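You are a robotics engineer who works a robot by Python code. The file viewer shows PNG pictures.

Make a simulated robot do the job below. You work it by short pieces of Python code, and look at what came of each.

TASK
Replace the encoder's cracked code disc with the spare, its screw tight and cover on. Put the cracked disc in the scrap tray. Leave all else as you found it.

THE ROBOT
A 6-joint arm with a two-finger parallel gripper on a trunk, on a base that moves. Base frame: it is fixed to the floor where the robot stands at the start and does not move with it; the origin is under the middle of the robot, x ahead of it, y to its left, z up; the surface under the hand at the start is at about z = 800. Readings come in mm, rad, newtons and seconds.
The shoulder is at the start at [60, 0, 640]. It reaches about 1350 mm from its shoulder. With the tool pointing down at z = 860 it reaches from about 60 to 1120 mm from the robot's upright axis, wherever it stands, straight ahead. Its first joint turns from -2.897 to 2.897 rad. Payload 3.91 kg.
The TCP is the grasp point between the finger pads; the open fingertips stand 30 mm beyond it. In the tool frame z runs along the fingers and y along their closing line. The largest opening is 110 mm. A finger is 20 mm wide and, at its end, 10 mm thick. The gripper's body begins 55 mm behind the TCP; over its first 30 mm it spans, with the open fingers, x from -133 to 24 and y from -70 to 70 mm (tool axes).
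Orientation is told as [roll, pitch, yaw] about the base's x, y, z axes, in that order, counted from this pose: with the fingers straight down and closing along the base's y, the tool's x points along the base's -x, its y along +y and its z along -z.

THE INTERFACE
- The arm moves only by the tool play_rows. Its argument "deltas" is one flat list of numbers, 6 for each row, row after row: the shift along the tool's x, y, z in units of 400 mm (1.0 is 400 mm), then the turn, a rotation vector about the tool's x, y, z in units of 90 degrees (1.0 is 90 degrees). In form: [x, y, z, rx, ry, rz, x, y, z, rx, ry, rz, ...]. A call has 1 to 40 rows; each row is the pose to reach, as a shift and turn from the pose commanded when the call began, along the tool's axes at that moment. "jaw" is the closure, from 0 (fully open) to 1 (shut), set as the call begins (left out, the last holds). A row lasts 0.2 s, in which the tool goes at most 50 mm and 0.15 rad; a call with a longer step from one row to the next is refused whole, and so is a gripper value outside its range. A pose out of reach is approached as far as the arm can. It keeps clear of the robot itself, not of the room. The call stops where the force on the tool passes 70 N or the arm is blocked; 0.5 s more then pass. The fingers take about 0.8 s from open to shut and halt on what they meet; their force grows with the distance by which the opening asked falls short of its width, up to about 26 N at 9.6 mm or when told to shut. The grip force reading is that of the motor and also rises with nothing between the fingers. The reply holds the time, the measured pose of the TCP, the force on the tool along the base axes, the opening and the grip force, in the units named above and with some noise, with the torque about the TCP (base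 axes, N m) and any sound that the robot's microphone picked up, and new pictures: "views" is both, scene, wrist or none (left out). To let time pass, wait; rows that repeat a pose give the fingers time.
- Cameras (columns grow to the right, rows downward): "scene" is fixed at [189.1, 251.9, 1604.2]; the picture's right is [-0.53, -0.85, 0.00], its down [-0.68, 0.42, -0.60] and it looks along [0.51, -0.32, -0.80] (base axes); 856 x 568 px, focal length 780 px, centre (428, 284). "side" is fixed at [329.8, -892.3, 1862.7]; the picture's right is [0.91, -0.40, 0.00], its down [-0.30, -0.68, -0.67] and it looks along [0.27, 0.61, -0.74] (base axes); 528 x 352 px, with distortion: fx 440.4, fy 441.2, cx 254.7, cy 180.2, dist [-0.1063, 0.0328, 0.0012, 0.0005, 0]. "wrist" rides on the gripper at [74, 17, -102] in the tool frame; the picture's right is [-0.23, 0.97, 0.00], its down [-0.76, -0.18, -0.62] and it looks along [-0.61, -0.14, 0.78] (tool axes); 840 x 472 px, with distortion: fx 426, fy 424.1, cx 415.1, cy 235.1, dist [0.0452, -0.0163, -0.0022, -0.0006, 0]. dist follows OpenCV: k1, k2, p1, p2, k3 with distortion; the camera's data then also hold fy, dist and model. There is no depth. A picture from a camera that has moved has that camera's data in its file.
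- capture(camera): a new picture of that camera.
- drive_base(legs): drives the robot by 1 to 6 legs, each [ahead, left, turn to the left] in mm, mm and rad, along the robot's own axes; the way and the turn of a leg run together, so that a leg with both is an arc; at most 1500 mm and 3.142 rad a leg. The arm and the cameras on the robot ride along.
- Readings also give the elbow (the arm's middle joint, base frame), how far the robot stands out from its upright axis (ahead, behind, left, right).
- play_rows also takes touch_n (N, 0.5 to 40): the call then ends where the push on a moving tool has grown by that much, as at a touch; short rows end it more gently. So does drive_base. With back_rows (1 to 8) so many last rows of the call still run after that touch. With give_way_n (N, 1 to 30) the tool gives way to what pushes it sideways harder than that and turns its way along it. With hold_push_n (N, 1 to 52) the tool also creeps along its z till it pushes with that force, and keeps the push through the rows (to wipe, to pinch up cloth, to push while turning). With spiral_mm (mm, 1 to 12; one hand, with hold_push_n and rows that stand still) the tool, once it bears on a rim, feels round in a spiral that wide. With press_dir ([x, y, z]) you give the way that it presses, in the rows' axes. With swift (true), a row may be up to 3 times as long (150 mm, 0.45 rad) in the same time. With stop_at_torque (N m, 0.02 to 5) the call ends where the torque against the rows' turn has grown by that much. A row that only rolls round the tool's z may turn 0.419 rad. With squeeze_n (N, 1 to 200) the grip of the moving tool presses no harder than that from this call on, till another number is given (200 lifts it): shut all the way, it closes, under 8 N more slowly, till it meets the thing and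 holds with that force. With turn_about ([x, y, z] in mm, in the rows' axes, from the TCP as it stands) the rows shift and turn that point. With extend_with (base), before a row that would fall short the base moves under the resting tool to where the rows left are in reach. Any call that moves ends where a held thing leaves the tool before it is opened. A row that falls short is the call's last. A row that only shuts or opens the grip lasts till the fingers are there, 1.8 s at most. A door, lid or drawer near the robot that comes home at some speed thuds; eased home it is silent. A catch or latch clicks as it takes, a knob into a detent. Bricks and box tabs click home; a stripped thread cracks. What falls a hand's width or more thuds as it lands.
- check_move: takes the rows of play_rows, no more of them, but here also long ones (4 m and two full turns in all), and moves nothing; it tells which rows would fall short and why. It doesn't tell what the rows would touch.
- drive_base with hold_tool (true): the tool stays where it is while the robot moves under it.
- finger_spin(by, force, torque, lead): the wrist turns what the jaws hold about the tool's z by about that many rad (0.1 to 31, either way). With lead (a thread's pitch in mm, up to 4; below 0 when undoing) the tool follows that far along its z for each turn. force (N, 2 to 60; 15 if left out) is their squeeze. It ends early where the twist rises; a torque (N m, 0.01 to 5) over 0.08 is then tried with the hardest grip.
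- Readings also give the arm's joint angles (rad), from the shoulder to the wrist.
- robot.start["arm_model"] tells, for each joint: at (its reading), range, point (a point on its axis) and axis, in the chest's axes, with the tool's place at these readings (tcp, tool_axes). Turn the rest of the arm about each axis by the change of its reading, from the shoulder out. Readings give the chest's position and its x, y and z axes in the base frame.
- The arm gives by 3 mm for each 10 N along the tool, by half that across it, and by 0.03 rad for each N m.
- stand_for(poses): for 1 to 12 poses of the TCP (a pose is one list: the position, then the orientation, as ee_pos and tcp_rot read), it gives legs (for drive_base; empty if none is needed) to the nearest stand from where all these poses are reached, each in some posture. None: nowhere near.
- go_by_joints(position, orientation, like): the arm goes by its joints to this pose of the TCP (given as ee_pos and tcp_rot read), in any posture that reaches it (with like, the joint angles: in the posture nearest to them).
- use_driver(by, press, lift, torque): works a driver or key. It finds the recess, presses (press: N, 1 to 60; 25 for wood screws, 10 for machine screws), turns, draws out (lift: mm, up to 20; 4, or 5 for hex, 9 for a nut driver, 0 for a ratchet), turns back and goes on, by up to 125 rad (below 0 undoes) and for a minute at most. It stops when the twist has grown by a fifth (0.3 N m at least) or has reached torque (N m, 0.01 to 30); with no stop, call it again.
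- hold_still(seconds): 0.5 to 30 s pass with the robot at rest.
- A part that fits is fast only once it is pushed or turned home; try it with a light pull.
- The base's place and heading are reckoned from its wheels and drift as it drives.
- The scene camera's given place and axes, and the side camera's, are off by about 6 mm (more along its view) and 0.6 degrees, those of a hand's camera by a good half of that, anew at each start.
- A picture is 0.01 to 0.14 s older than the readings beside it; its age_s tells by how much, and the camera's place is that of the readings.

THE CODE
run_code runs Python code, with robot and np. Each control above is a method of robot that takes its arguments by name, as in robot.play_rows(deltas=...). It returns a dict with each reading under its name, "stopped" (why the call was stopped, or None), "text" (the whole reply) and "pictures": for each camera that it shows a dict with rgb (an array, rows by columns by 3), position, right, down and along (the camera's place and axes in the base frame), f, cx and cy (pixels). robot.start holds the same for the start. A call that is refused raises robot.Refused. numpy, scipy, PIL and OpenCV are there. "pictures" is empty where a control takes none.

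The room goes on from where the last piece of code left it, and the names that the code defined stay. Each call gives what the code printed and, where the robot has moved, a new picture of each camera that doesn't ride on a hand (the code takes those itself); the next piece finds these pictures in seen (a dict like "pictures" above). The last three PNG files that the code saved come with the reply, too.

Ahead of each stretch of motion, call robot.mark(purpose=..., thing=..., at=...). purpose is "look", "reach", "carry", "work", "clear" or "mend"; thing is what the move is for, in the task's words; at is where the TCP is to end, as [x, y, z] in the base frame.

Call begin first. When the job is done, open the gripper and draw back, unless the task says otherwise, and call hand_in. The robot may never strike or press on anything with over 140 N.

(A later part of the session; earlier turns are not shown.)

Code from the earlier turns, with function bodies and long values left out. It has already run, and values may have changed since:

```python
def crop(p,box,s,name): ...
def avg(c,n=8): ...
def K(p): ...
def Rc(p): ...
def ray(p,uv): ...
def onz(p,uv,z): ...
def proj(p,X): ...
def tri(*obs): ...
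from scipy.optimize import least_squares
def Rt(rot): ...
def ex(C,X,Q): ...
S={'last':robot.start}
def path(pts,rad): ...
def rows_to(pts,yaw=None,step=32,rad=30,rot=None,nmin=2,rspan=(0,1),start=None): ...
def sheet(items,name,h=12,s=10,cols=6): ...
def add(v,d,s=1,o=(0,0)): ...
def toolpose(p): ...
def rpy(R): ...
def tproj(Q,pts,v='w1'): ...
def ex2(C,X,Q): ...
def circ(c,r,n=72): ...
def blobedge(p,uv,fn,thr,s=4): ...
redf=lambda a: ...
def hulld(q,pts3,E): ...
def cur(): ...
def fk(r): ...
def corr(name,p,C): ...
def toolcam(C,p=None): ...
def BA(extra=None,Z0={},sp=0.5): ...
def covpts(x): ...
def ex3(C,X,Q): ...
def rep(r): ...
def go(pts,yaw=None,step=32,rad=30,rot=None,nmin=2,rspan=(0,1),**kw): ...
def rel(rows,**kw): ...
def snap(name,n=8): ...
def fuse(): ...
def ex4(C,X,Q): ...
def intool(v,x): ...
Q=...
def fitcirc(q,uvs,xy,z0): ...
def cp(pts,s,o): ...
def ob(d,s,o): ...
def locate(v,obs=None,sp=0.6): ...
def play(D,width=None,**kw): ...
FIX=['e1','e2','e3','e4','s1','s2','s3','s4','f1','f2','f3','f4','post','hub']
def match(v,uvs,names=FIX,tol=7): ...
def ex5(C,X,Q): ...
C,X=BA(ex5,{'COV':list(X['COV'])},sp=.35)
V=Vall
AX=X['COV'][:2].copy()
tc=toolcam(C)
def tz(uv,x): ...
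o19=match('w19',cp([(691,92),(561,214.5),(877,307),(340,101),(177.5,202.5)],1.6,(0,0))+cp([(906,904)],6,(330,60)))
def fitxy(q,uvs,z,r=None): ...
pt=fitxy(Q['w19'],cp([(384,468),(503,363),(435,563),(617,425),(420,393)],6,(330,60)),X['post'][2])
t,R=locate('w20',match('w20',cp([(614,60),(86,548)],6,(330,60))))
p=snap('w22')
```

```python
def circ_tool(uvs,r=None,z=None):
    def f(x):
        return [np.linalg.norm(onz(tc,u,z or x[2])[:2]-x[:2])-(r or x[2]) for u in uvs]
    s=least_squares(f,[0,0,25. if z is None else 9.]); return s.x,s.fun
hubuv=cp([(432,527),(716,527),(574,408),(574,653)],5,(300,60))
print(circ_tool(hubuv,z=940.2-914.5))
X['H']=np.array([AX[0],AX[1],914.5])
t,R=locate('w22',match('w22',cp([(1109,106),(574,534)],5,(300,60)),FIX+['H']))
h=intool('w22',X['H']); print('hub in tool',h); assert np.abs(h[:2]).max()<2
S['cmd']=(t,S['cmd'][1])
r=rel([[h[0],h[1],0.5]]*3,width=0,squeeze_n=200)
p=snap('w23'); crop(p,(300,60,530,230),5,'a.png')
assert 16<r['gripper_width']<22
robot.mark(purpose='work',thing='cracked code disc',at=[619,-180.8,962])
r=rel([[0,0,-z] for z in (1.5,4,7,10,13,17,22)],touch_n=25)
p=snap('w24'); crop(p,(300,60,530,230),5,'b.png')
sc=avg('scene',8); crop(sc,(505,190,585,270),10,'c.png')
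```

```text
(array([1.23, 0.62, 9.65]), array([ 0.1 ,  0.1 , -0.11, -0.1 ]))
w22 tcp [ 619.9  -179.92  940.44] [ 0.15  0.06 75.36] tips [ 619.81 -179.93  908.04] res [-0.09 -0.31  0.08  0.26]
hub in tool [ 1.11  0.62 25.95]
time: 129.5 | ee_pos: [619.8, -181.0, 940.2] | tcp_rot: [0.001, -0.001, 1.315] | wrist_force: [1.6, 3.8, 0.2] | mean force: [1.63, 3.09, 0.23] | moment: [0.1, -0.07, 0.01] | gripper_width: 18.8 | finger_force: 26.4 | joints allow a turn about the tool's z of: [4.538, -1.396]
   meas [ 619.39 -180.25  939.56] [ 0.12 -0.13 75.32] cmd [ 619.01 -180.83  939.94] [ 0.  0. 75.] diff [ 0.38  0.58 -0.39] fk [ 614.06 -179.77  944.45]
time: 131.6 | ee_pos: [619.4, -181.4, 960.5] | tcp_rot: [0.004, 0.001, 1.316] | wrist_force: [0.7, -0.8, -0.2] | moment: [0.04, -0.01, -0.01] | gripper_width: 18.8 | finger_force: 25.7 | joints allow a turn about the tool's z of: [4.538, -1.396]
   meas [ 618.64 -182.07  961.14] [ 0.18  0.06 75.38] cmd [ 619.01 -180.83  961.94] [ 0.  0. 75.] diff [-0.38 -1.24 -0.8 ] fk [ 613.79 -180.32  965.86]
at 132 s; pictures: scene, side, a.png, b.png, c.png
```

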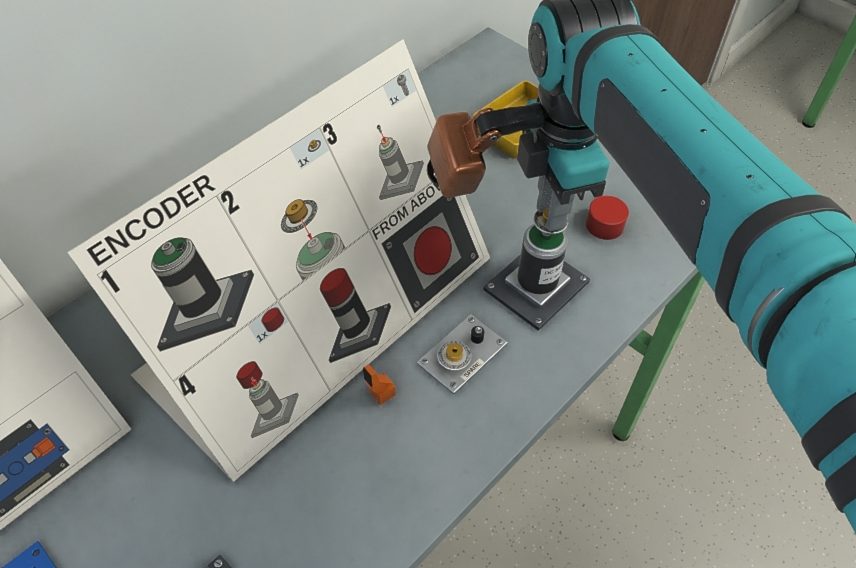

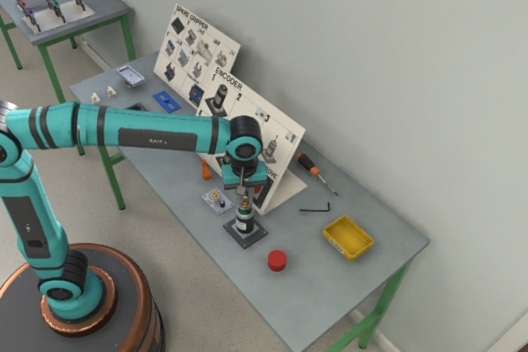

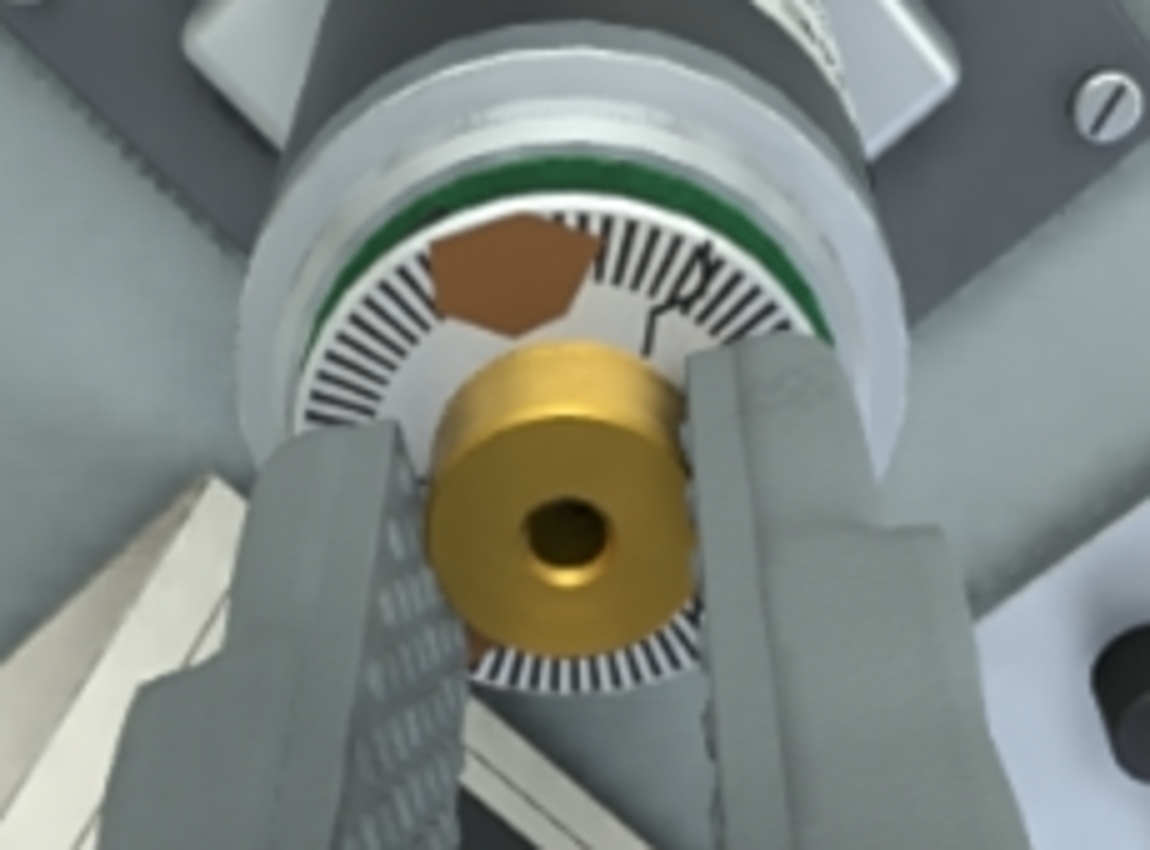

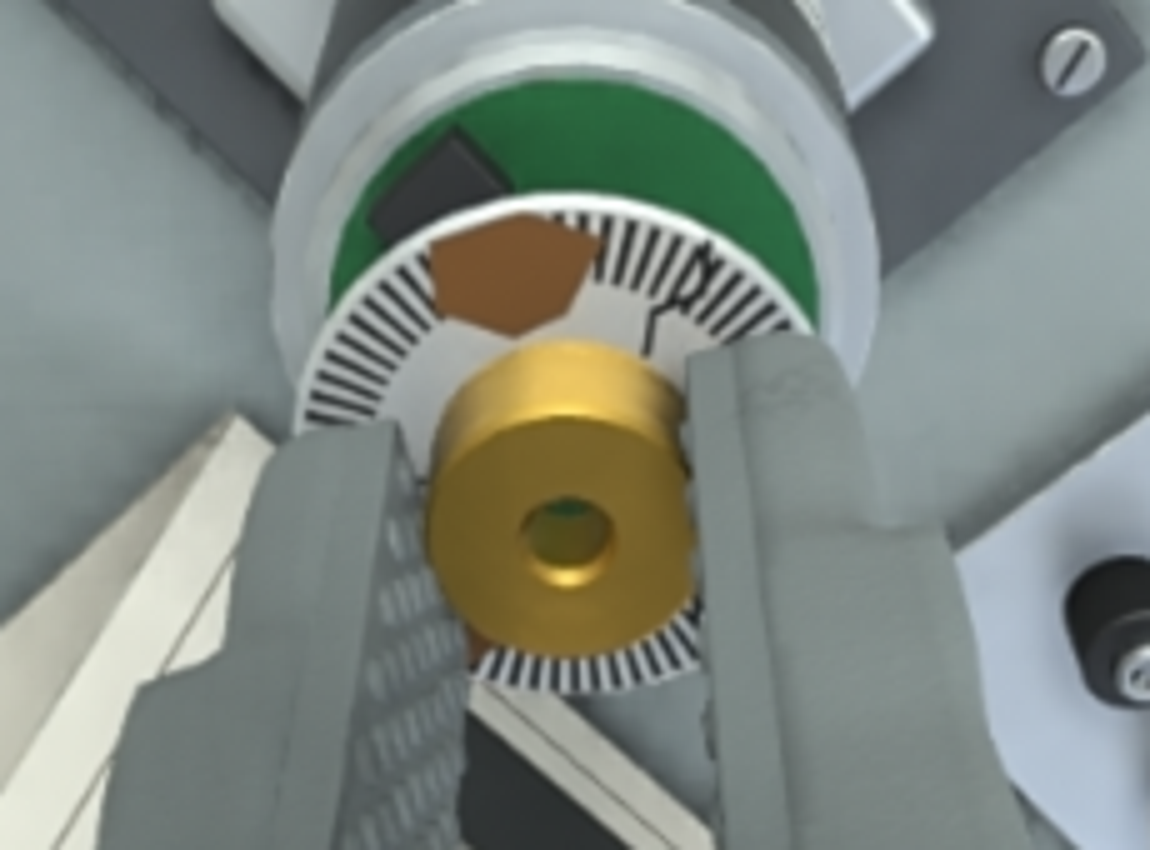

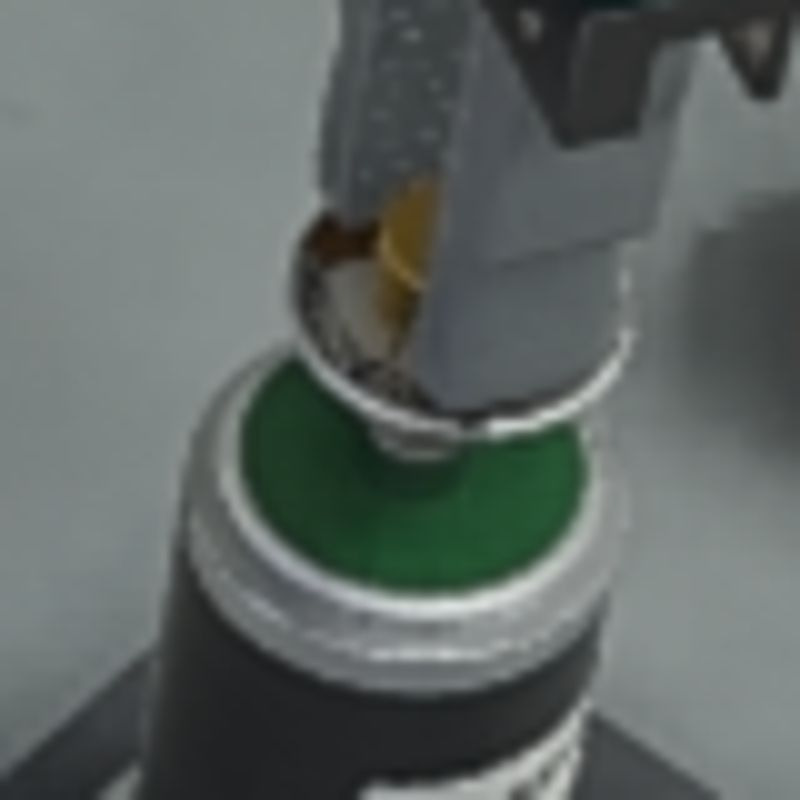

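```python
TR=[tri((Q['scene'],a),(Q['side'],(170+u/6,130+v/6))) for a,(u,v) in zip([(473,115),(525,81),(569,107),(517,143)],((1050,512),(1220,665),(1090,762),(922,598)))]
print(TR); TCN=np.mean([x[0] for x in TR],0); print(TCN)
assert np.linalg.norm(TCN[:2]-[871,-338])<10
robot.mark(purpose='carry',thing='cracked code disc',at=[float(TCN[0]),float(TCN[1]),838])
go([[628,-235,980],[700,-330,975],[TCN[0],TCN[1],930],[TCN[0],TCN[1],847]],yaw=75,rad=55)
p=snap('w25'); crop(p,(0,0,840,472),1.6,'a.png')
r=rel([[0,0,z] for z in np.arange(1.5,15,1.25)],touch_n=3)
sc=avg('scene',16); SC2=sc; crop(sc,(505,200,585,280),12,'c.png')
```

```text
[(array([ 902.6, -269.3,  827.7]), [0.6, 0.6]), (array([ 928.3, -380.6,  826.9]), [0.3, 0.3]), (array([ 843.8, -400.8,  827.7]), [1.0, 1.0]), (array([ 818.8, -289.3,  829.2]), [1.5, 1.5])]
[ 873.38 -335.    827.88]
time: 135.2 | ee_pos: [874.6, -335.7, 847.1] | tcp_rot: [0.004, -0.001, 1.316] | wrist_force: [0.6, -0.2, -0.1] | moment: [0.01, 0.0, -0.04] | gripper_width: 18.8 | finger_force: 25.8 | joints allow a turn about the tool's z of: [4.712, -1.222]
   meas [ 874.22 -335.23  847.55] [ 0.15 -0.03 75.38] cmd [ 873.38 -335.    847.  ] [ 0.  0. 75.] diff [ 0.84 -0.23  0.55] fk [ 867.62 -333.5   855.62]
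time: 137.7 | ee_pos: [873.1, -335.3, 839.0] | tcp_rot: [0.004, -0.001, 1.316] | wrist_force: [-0.2, -0.5, 0.5] | moment: [0.0, 0.01, 0.01] | gripper_width: 18.8 | finger_force: 26.1 | joints allow a turn about the tool's z of: [4.712, -1.222] | stopped in row 10: the force on the tool changed by as much as was asked; the commanded pose now lies on the row's line, as far along as the tool got
   meas [ 873.61 -335.24  839.19] [ 0.13 -0.06 75.37] cmd [ 873.38 -335.    833.  ] [ 0.  0. 75.] diff [ 0.24 -0.24  6.19] fk [ 867.41 -333.41  847.9 ]
   STOP: stopped in row 10: the force on the tool changed by as much as was asked; the commanded pose now lies on the row's line, as far along as the tool got
at 138 s; pictures: scene, side, a.png, c.png
```

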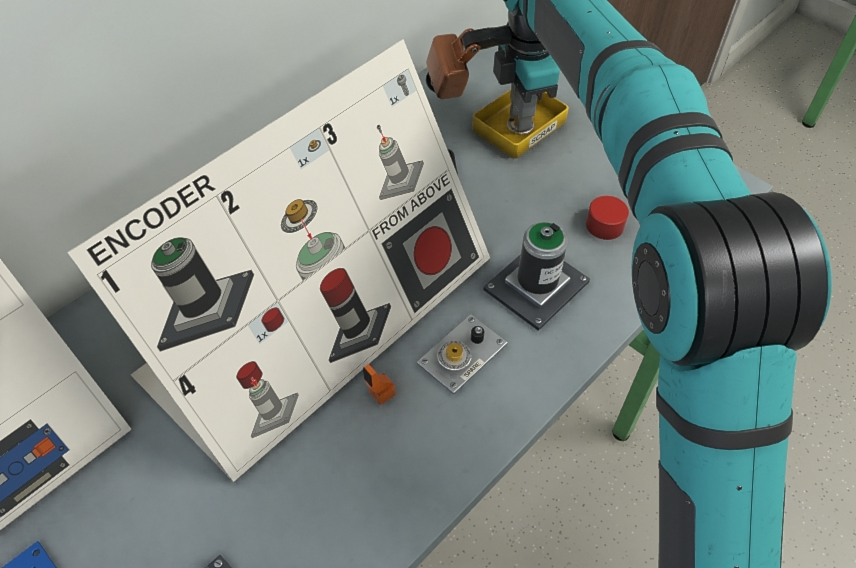

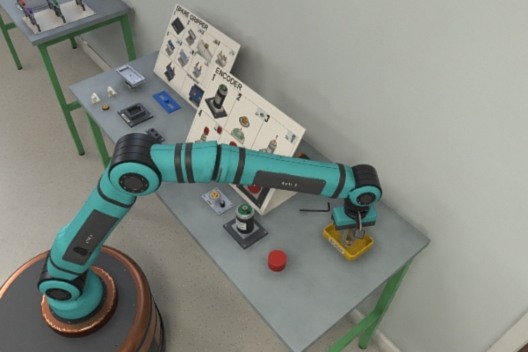

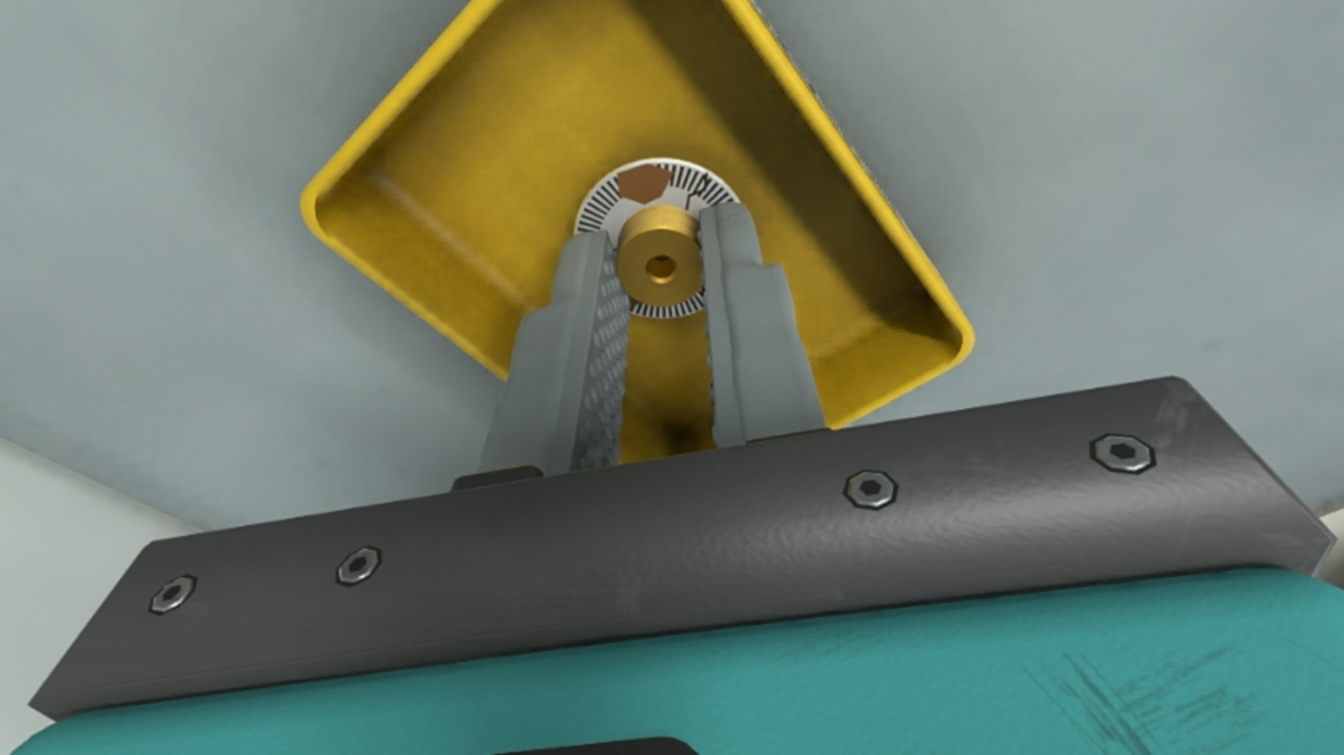

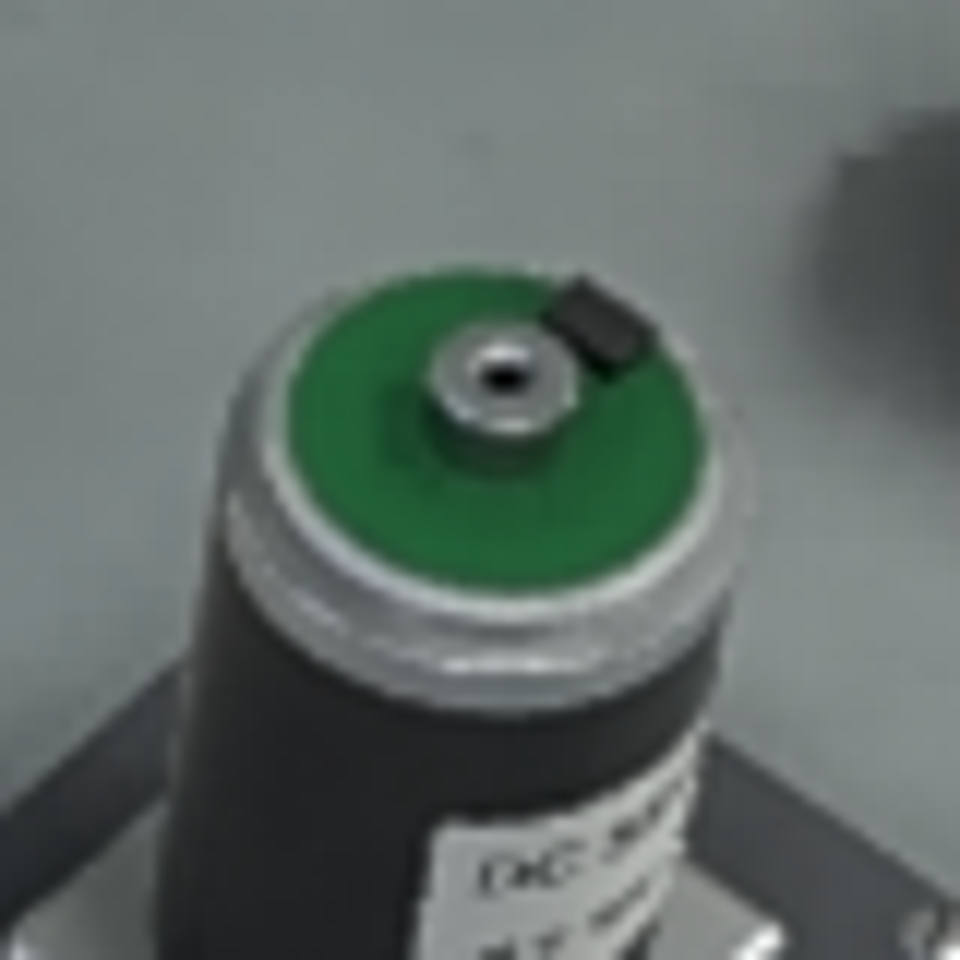

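```python
ot=tri((Q['scene'],(367,366.5)),(Q['side'],(203.5,161))); print('orange top',ot); assert ot[0][2]<885
print('shaft top',fitcirc(Q['scene'],cp([(428,378),(580,378),(503,320),(503,435)],12,(505,200)),AX,905))
robot.mark(purpose='clear',thing='cracked code disc',at=[873.4,-335,880])
rel([[0,0,0],[0,0,-3],[0,0,-18],[0,0,-40]],width=32)
p=snap('w26'); crop(p,(0,0,840,472),1.2,'a.png')
robot.mark(purpose='reach',thing='spare code disc',at=[579.1,-30.7,848.5])
go([[868,-335,935],[700,-330,975],[622,-235,985],[579.1,-30.7,975],[579.1,-30.7,850]],yaw=75,rad=55,step=36)
p=snap('w27'); crop(p,(280,40,560,240),4,'b.png')
```

```text
orange top (array([586.4,  76.8, 865.6]), [2.5, 2.5])
shaft top (array([904.43,   7.38]), array([ 0.32, -0.31,  0.07, -0.09]))
time: 139.3 | ee_pos: [874.7, -334.7, 878.5] | tcp_rot: [0.005, -0.001, 1.316] | wrist_force: [-0.1, -0.3, 0.2] | moment: [0.05, 0.02, 0.01] | gripper_width: 31.7 | finger_force: 0.1 | joints allow a turn about the tool's z of: [4.712, -1.222]
   meas [ 874.15 -335.48  878.4 ] [ 0.21 -0.04 75.31] cmd [ 873.38 -335.    879.19] [ 0.  0. 75.] diff [ 0.78 -0.48 -0.79] fk [ 866.35 -334.9   887.39]
time: 143.8 | ee_pos: [578.8, -31.0, 850.1] | tcp_rot: [0.002, -0.001, 1.316] | wrist_force: [-0.4, 0.1, 0.2] | moment: [0.02, 0.01, 0.0] | gripper_width: 31.7 | finger_force: 0.0 | joints allow a turn about the tool's z of: [4.363, -1.571]
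   meas [578.33 -30.07 850.15] [ 0.03 -0.03 75.38] cmd [579.1 -30.7 850. ] [ 0.  0. 75.] diff [-0.77  0.63  0.15] fk [574.12 -31.29 853.19]
at 144 s; pictures: scene, side, a.png, b.png
```

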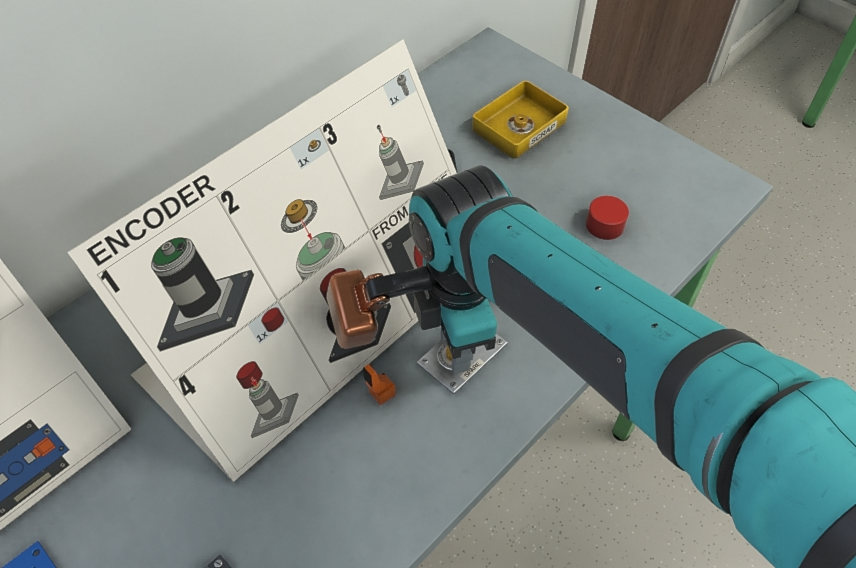

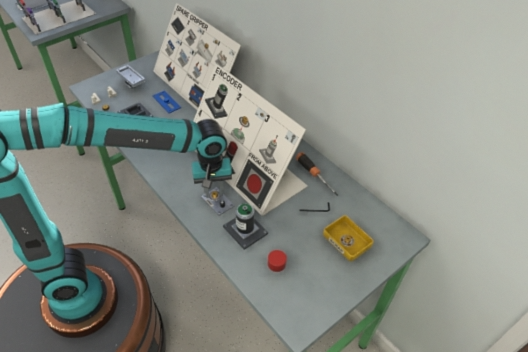

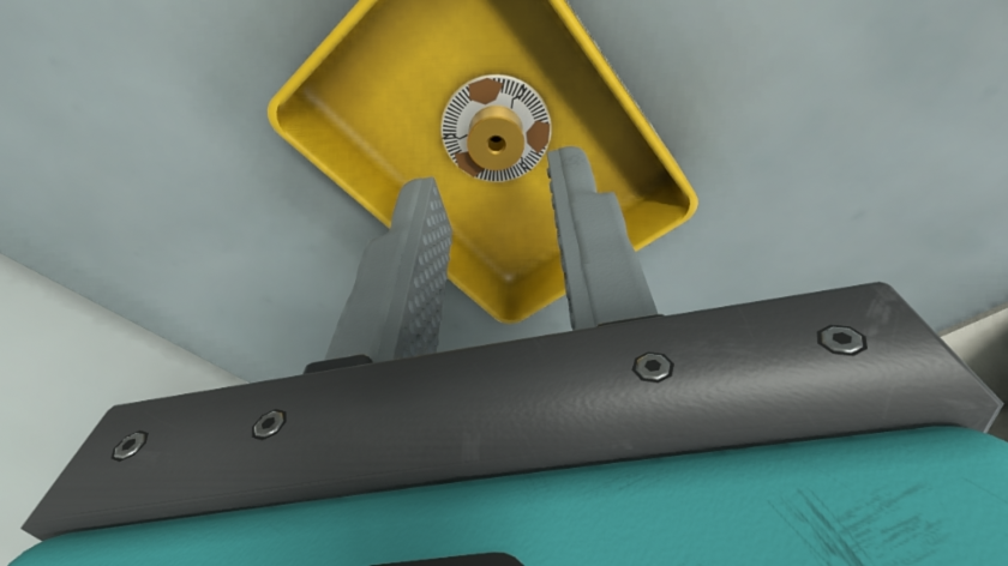

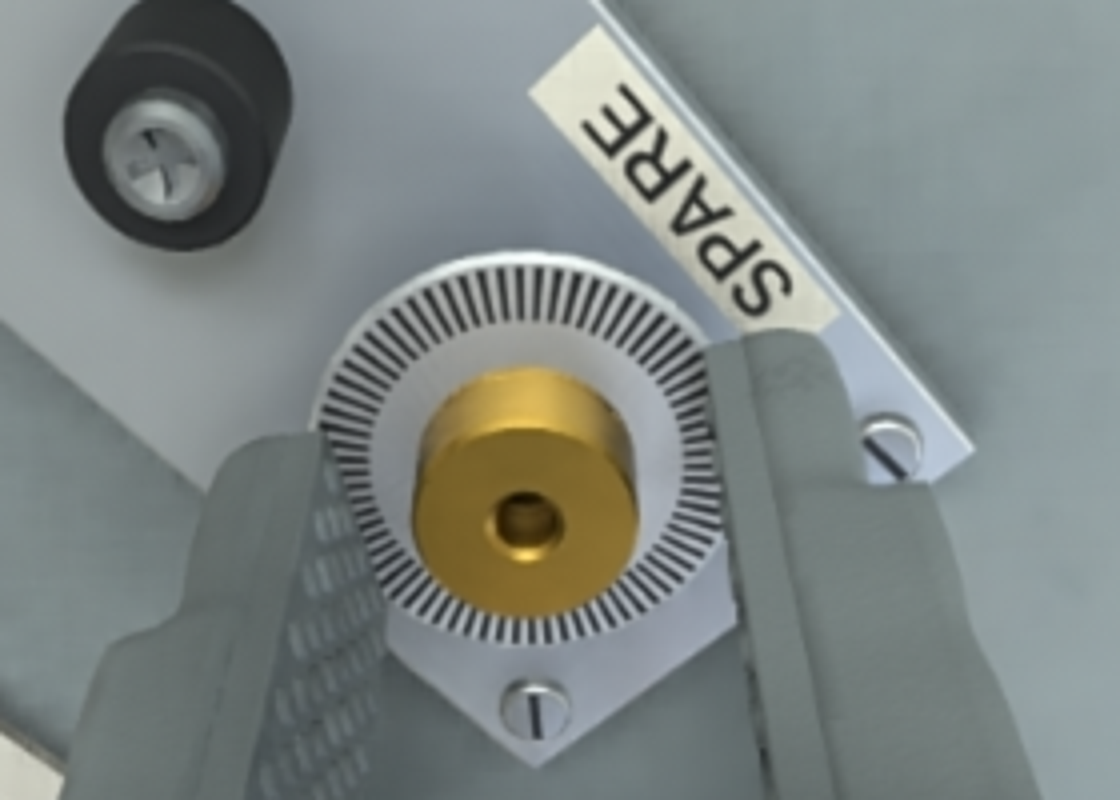

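```python
t,R=locate('w27',match('w27',cp([(525,526.5),(535.5,715.5),(884,458)],4,(280,40))))
h=intool('w27',X['hub']); c=circ_tool(cp([(413,521),(638,521),(525,426),(526,618)],4,(280,40)),z=h[2])
print('hub in tool',h,c)
print('old disc in grip',circ_tool(cp([(425,533),(567,415),(567,660)],5,(300,60)),z=25.2))
assert np.abs(h[:2]).max()<2.5 and 25<h[2]<29
S['cmd']=(t,S['cmd'][1])
d=(h[:2]+c[0][:2])/2-[0.2,0.15]
r=rel([[d[0],d[1],h[2]-25.2]]*3,width=0)
p=snap('w28'); crop(p,(300,60,530,230),5,'a.png')
assert 16<r['gripper_width']<22
robot.mark(purpose='carry',thing='spare code disc',at=[619,-180.8,939.5])
r=rel([[0,0,-z] for z in (2,6,10,15,20)],touch_n=20)
p=snap('w29'); crop(p,(300,60,530,230),5,'b.png')
```

```text
w27 tcp [578.3  -31.1  849.04] [-0.01  0.04 75.38] tips [578.3  -31.13 816.64] res [ 0.77  0.24 -0.3   0.22 -0.65 -0.69]
hub in tool [-0.63 -0.81 26.16] (array([-0.44, -0.99,  9.65]), array([ 0.12,  0.12, -0.12, -0.11]))
old disc in grip (array([ 1.12, -0.08,  9.56]), array([0., 0., 0.]))
time: 144.5 | ee_pos: [579.1, -32.0, 849.4] | tcp_rot: [0.004, -0.001, 1.316] | wrist_force: [-1.1, -0.3, 2.3] | mean force: [-1.23, 0.17, 1.81] | moment: [0.02, 0.09, -0.01] | gripper_width: 18.8 | finger_force: 26.3 | joints allow a turn about the tool's z of: [4.363, -1.571]
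   meas [578.24 -31.72 849.16] [ 0.13 -0.   75.41] cmd [579.5  -30.67 848.08] [ 0.  0. 75.] diff [-1.26 -1.05  1.07] fk [575.07 -31.35 853.71]
time: 146.1 | ee_pos: [580.3, -30.8, 868.2] | tcp_rot: [0.004, -0.001, 1.316] | wrist_force: [0.4, -0.1, -0.3] | moment: [0.02, 0.02, 0.03] | gripper_width: 18.8 | finger_force: 26.0 | joints allow a turn about the tool's z of: [4.363, -1.571]
   meas [579.64 -30.43 868.4 ] [ 0.12  0.01 75.35] cmd [579.5  -30.67 868.08] [ 0.  0. 75.] diff [0.14 0.23 0.31] fk [575.23 -30.32 872.48]
at 146 s; pictures: scene, side, a.png, b.png
```

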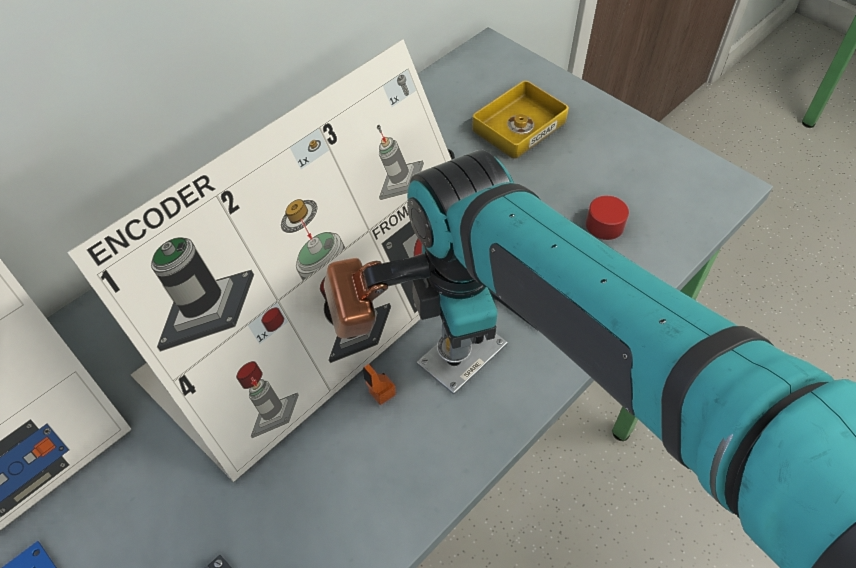

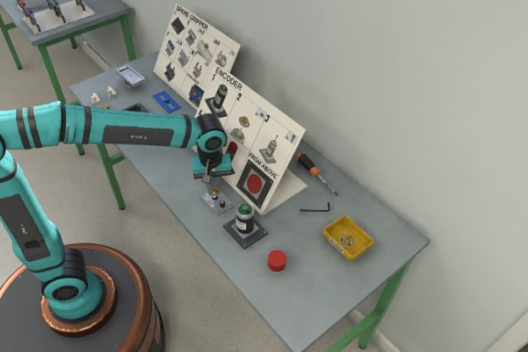

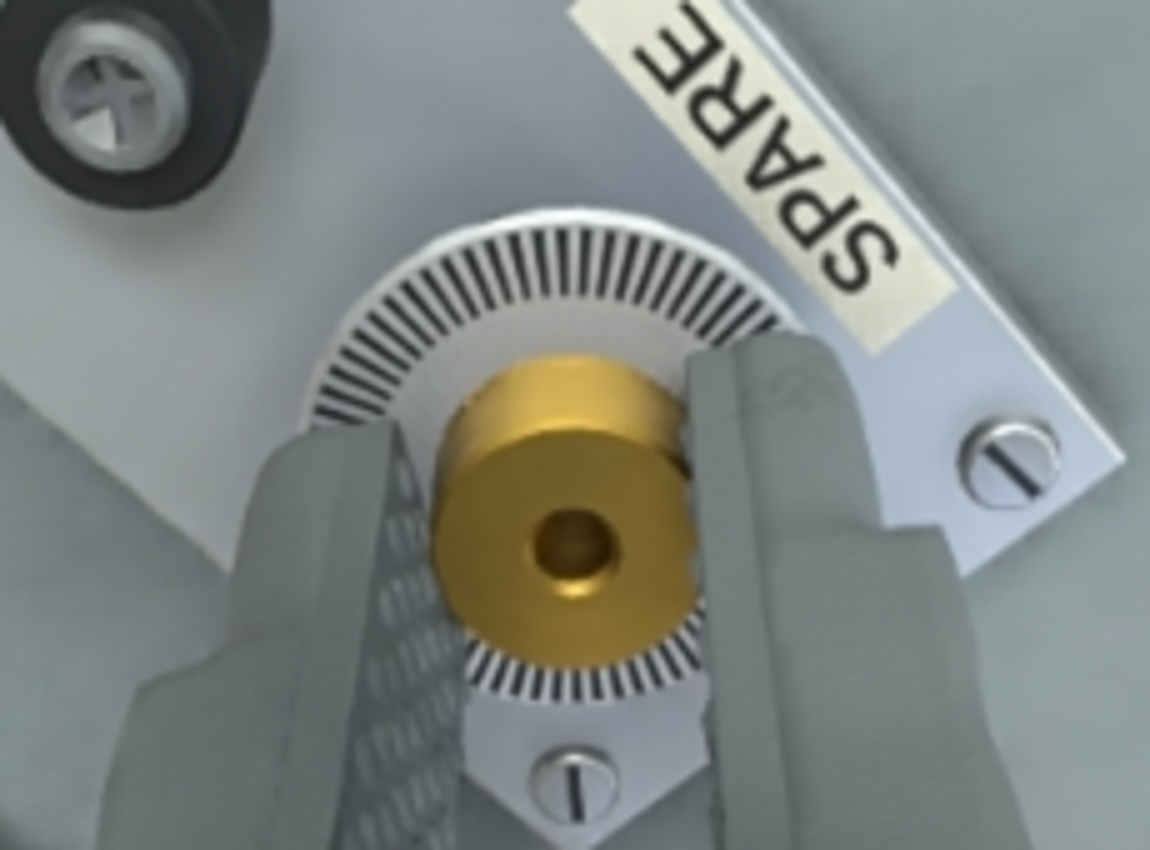

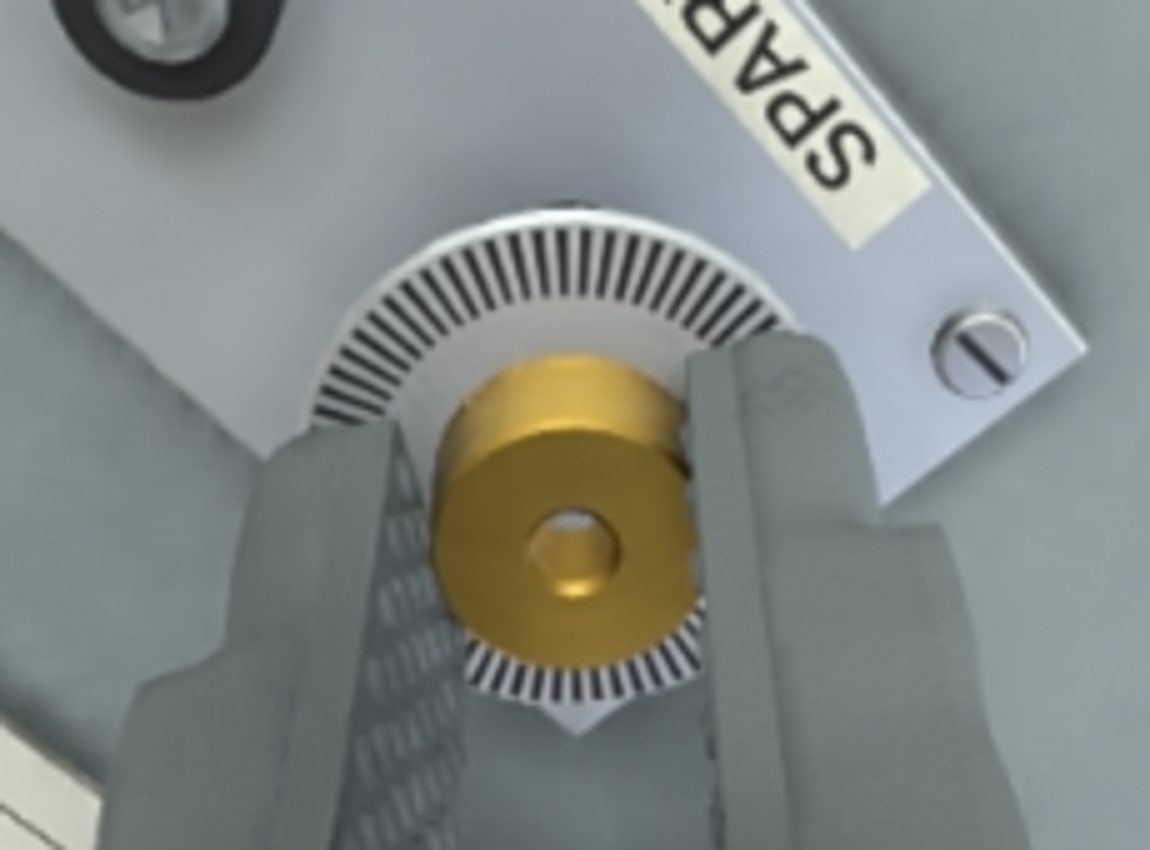

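```python
t,R=locate('w28',match('w28',cp([(573,553),(575,791),(1011,468)],5,(300,60))))
HG=intool('w28',X['hub']); print(HG,circ_tool(cp([(431,545),(573,428),(573,671)],5,(300,60)),z=HG[2]))
go([[579.5,-30.7,985],[619,-180.8,985],[619,-180.8,949]],rad=40,step=30)
p=snap('w30'); crop(p,(300,60,530,230),5,'b.png'); crop(p,(0,0,840,472),1.6,'a.png')
sc=avg('scene',8); crop(sc,(505,190,585,270),10,'c.png')
```

```text
w28 tcp [579.07 -31.51 849.58] [ 0.11 -0.01 75.43] tips [579.02 -31.49 817.18] res [-0.23  0.46  0.28  0.13 -0.11 -0.51]
[-0.81 -0.01 26.7 ] (array([-0.72, -0.14,  9.67]), array([-0.,  0.,  0.]))
time: 148.8 | ee_pos: [618.6, -181.4, 949.9] | tcp_rot: [0.004, -0.001, 1.316] | wrist_force: [0.0, 0.3, -0.6] | moment: [-0.01, 0.01, -0.03] | gripper_width: 18.8 | finger_force: 25.9 | joints allow a turn about the tool's z of: [4.538, -1.396]
   meas [ 618.   -181.17  950.01] [ 0.13 -0.04 75.38] cmd [ 619.  -180.8  949. ] [ 0.  0. 75.] diff [-1.   -0.37  1.01] fk [ 613.28 -180.15  953.8 ]
at 149 s; pictures: scene, side, b.png, a.png, c.png
```

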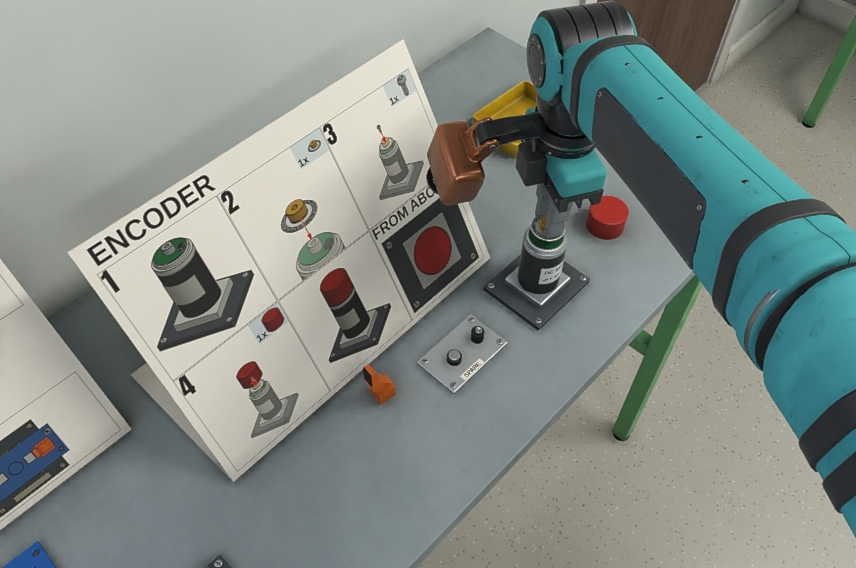

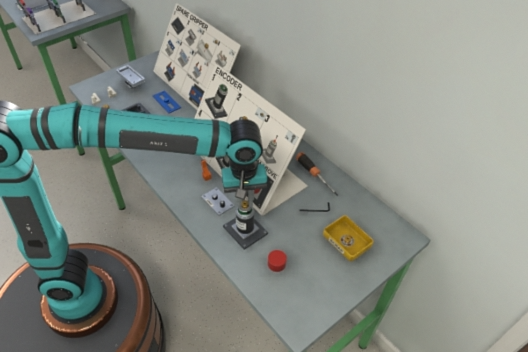

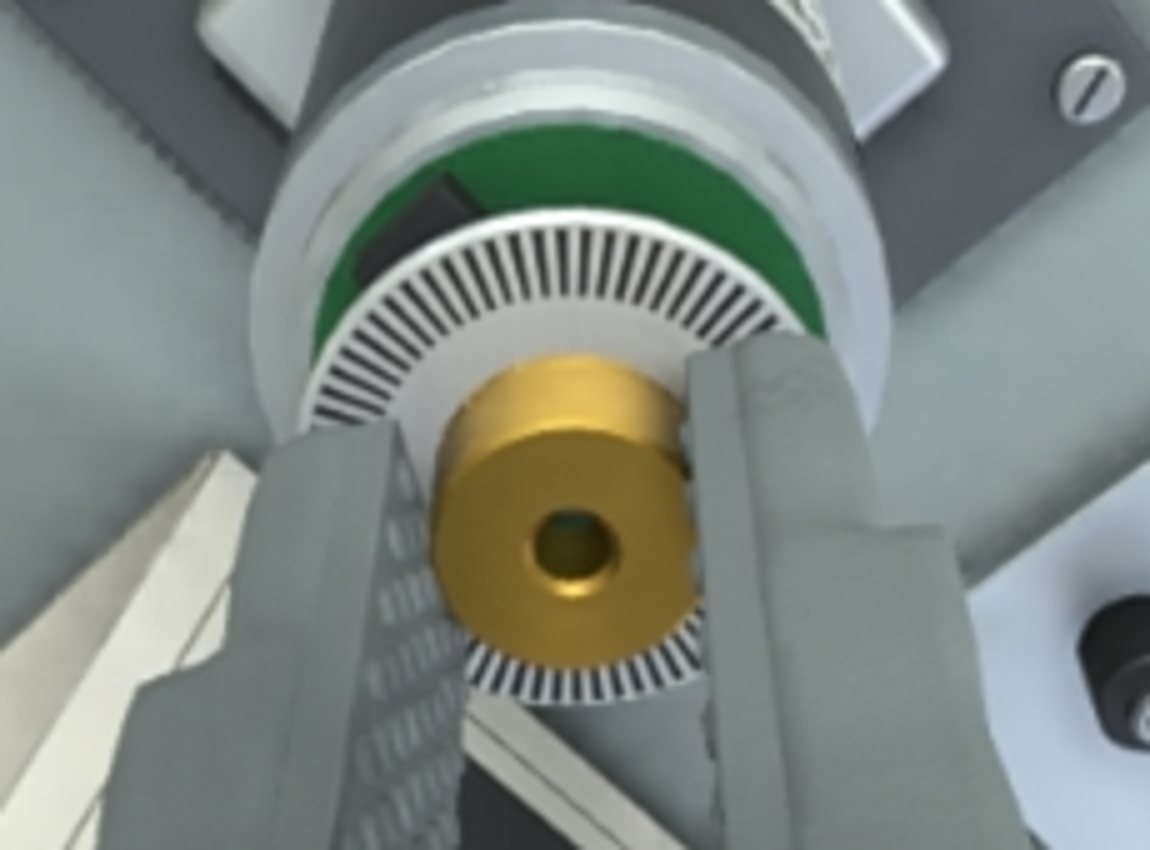

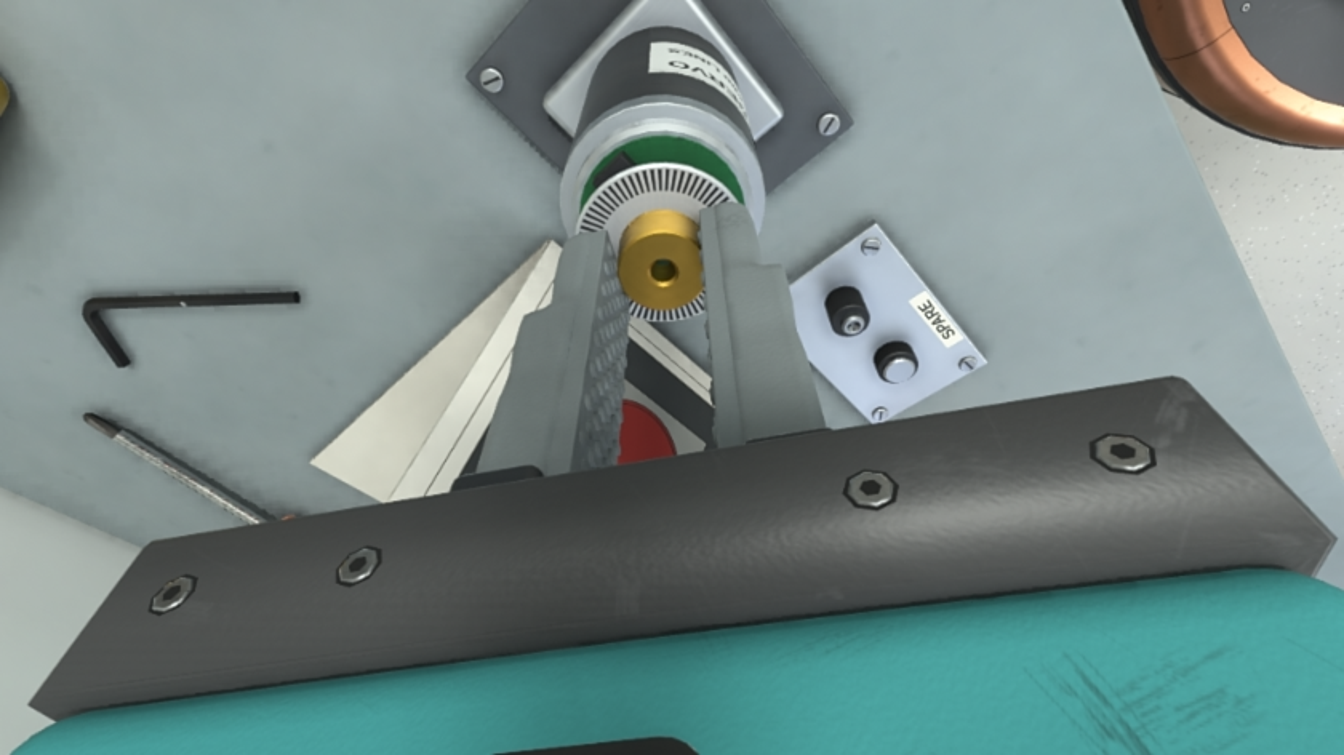

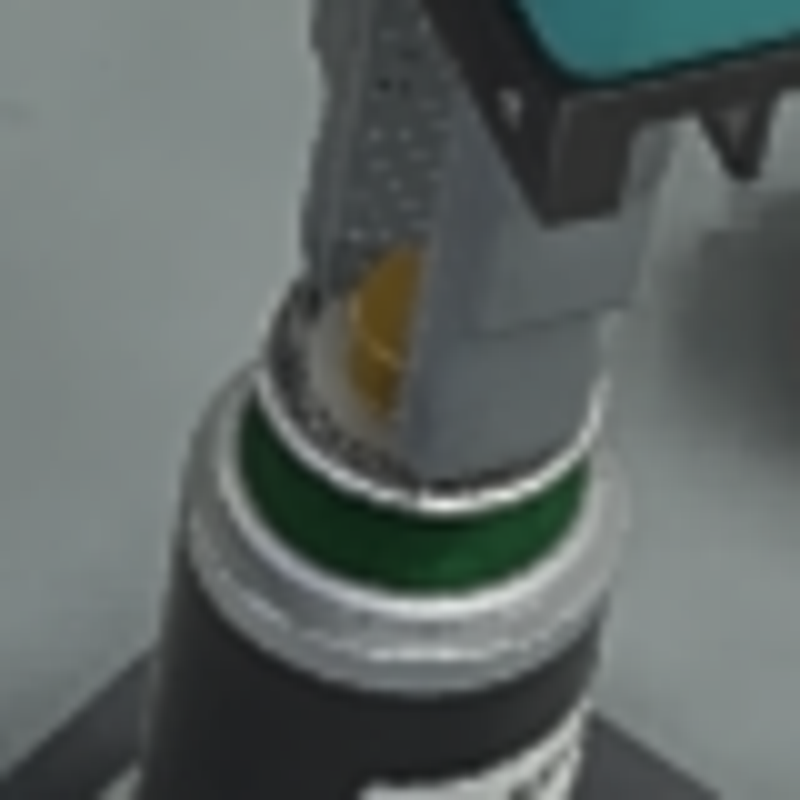

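```python
def green_edge(v):
    a=V[v]['rgb'].astype(np.float32); g=(a[...,1]-a[...,0])/(a.sum(2)+30); pts=[]
    L=a[...,0]
    for u in range(385,460,4):
        idx=np.where(g[50:130,u]>0.12)[0]
        if not len(idx): continue
        j=idx[0]+50; hi=L[j-3,u]; lo=L[j+2,u]; m=(hi+lo)/2
        for k in range(j-3,j+2):
            if L[k,u]>=m>L[k+1,u] and hi-lo>40: pts.append((u+.5,k+.5+(L[k,u]-m)/(L[k,u]-L[k+1,u]))); break
    return np.array(pts)
GE={v:green_edge(v) for v in ('w6','w14','w22','w23','w24','w30')}
def gres(q,v,z,r): return hulld(q,circ([AX[0],AX[1],z],r,180),GE[v])
for v in ('w6','w14','w22'):
    s=least_squares(lambda x:gres(Q[v],v,x[0],20.8),[898.],loss='soft_l1'); print(v,len(GE[v]),s.x,np.std(s.fun))
GZ=least_squares(lambda x:np.concatenate([gres(Q[v],v,x[0],20.8) for v in ('w6','w14','w22')]),[898.],loss='soft_l1').x[0]
def locate2(v,obs):
    fuse(); GE[v]=green_edge(v)
    def cam(x): return corr(v,V[v],{'wrist':C['wrist'],v:x})
    s=least_squares(lambda x:np.r_[x[:3]/.5,x[3:]/.001,((proj(cam(x),[X[n] for n in obs])-np.array(list(obs.values())))/.4).ravel(),gres(cam(x),v,GZ,20.8)/.8],np.zeros(6),loss='soft_l1',f_scale=2)
    Q[v]=cam(s.x); R=Rc(Q[v]).T@Rc(tc); t=Q[v]['position']-R@tc['position']
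    print(v,'tcp',t,np.degrees(rpy(R)),'res',np.abs(s.fun[6:]).max()); assert np.linalg.norm(t-toolpose(V[v])[0])<2.0
    return t,R
locate2('w23',match('w23',cp([(1107,107)],5,(300,60)))); print('seat in tool (old disc)',intool('w23',X['H']))
t,R=locate2('w30',match('w30',cp([(491,80),(870.5,246),(967,363.5),(880,414)],1.6,(0,0))+cp([(1091,90)],5,(300,60))))
h=intool('w30',X['H']); print('seat in tool',h,'held',HG)
```

```text
w6 19 [898.17] 0.24119769496307836
w14 19 [898.81] 0.2578012981781807
w22 19 [898.76] 0.4165648458055508
w23 tcp [ 619.43 -180.    939.63] [ 0.12 -0.12 75.33] res 0.8798424628202284
seat in tool (old disc) [ 0.99  0.2  25.13]
w30 tcp [ 618.84 -181.11  949.71] [ 0.07 -0.03 75.31] res 1.3712965011694678
seat in tool [-0.27 -0.08 35.21] held [-0.81 -0.01 26.7 ]
at 149 s; pictures: none, as the robot has not moved
```

```python
S['cmd']=(t,S['cmd'][1])
r=rel([[0.5,0,z] for z in (1.5,3,4,5,6,7,8,9,10,11,12)],touch_n=7)
p=snap('w31'); crop(p,(300,60,530,230),5,'b.png')
sc=avg('scene',8); crop(sc,(505,190,585,270),10,'c.png')
```

```text
time: 151.1 | ee_pos: [619.1, -182.2, 941.2] | tcp_rot: [0.004, -0.001, 1.316] | wrist_force: [-0.9, -0.3, 6.8] | moment: [-0.02, 0.05, -0.02] | gripper_width: 18.8 | finger_force: 25.8 | joints allow a turn about the tool's z of: [4.538, -1.396]
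   meas [ 619.12 -181.91  940.85] [ 0.15 -0.08 75.35] cmd [ 618.71 -181.59  937.71] [ 0.  0. 75.] diff [ 0.41 -0.32  3.15] fk [ 614.04 -180.39  945.53]
at 151 s; pictures: scene, side, b.png, c.png
```

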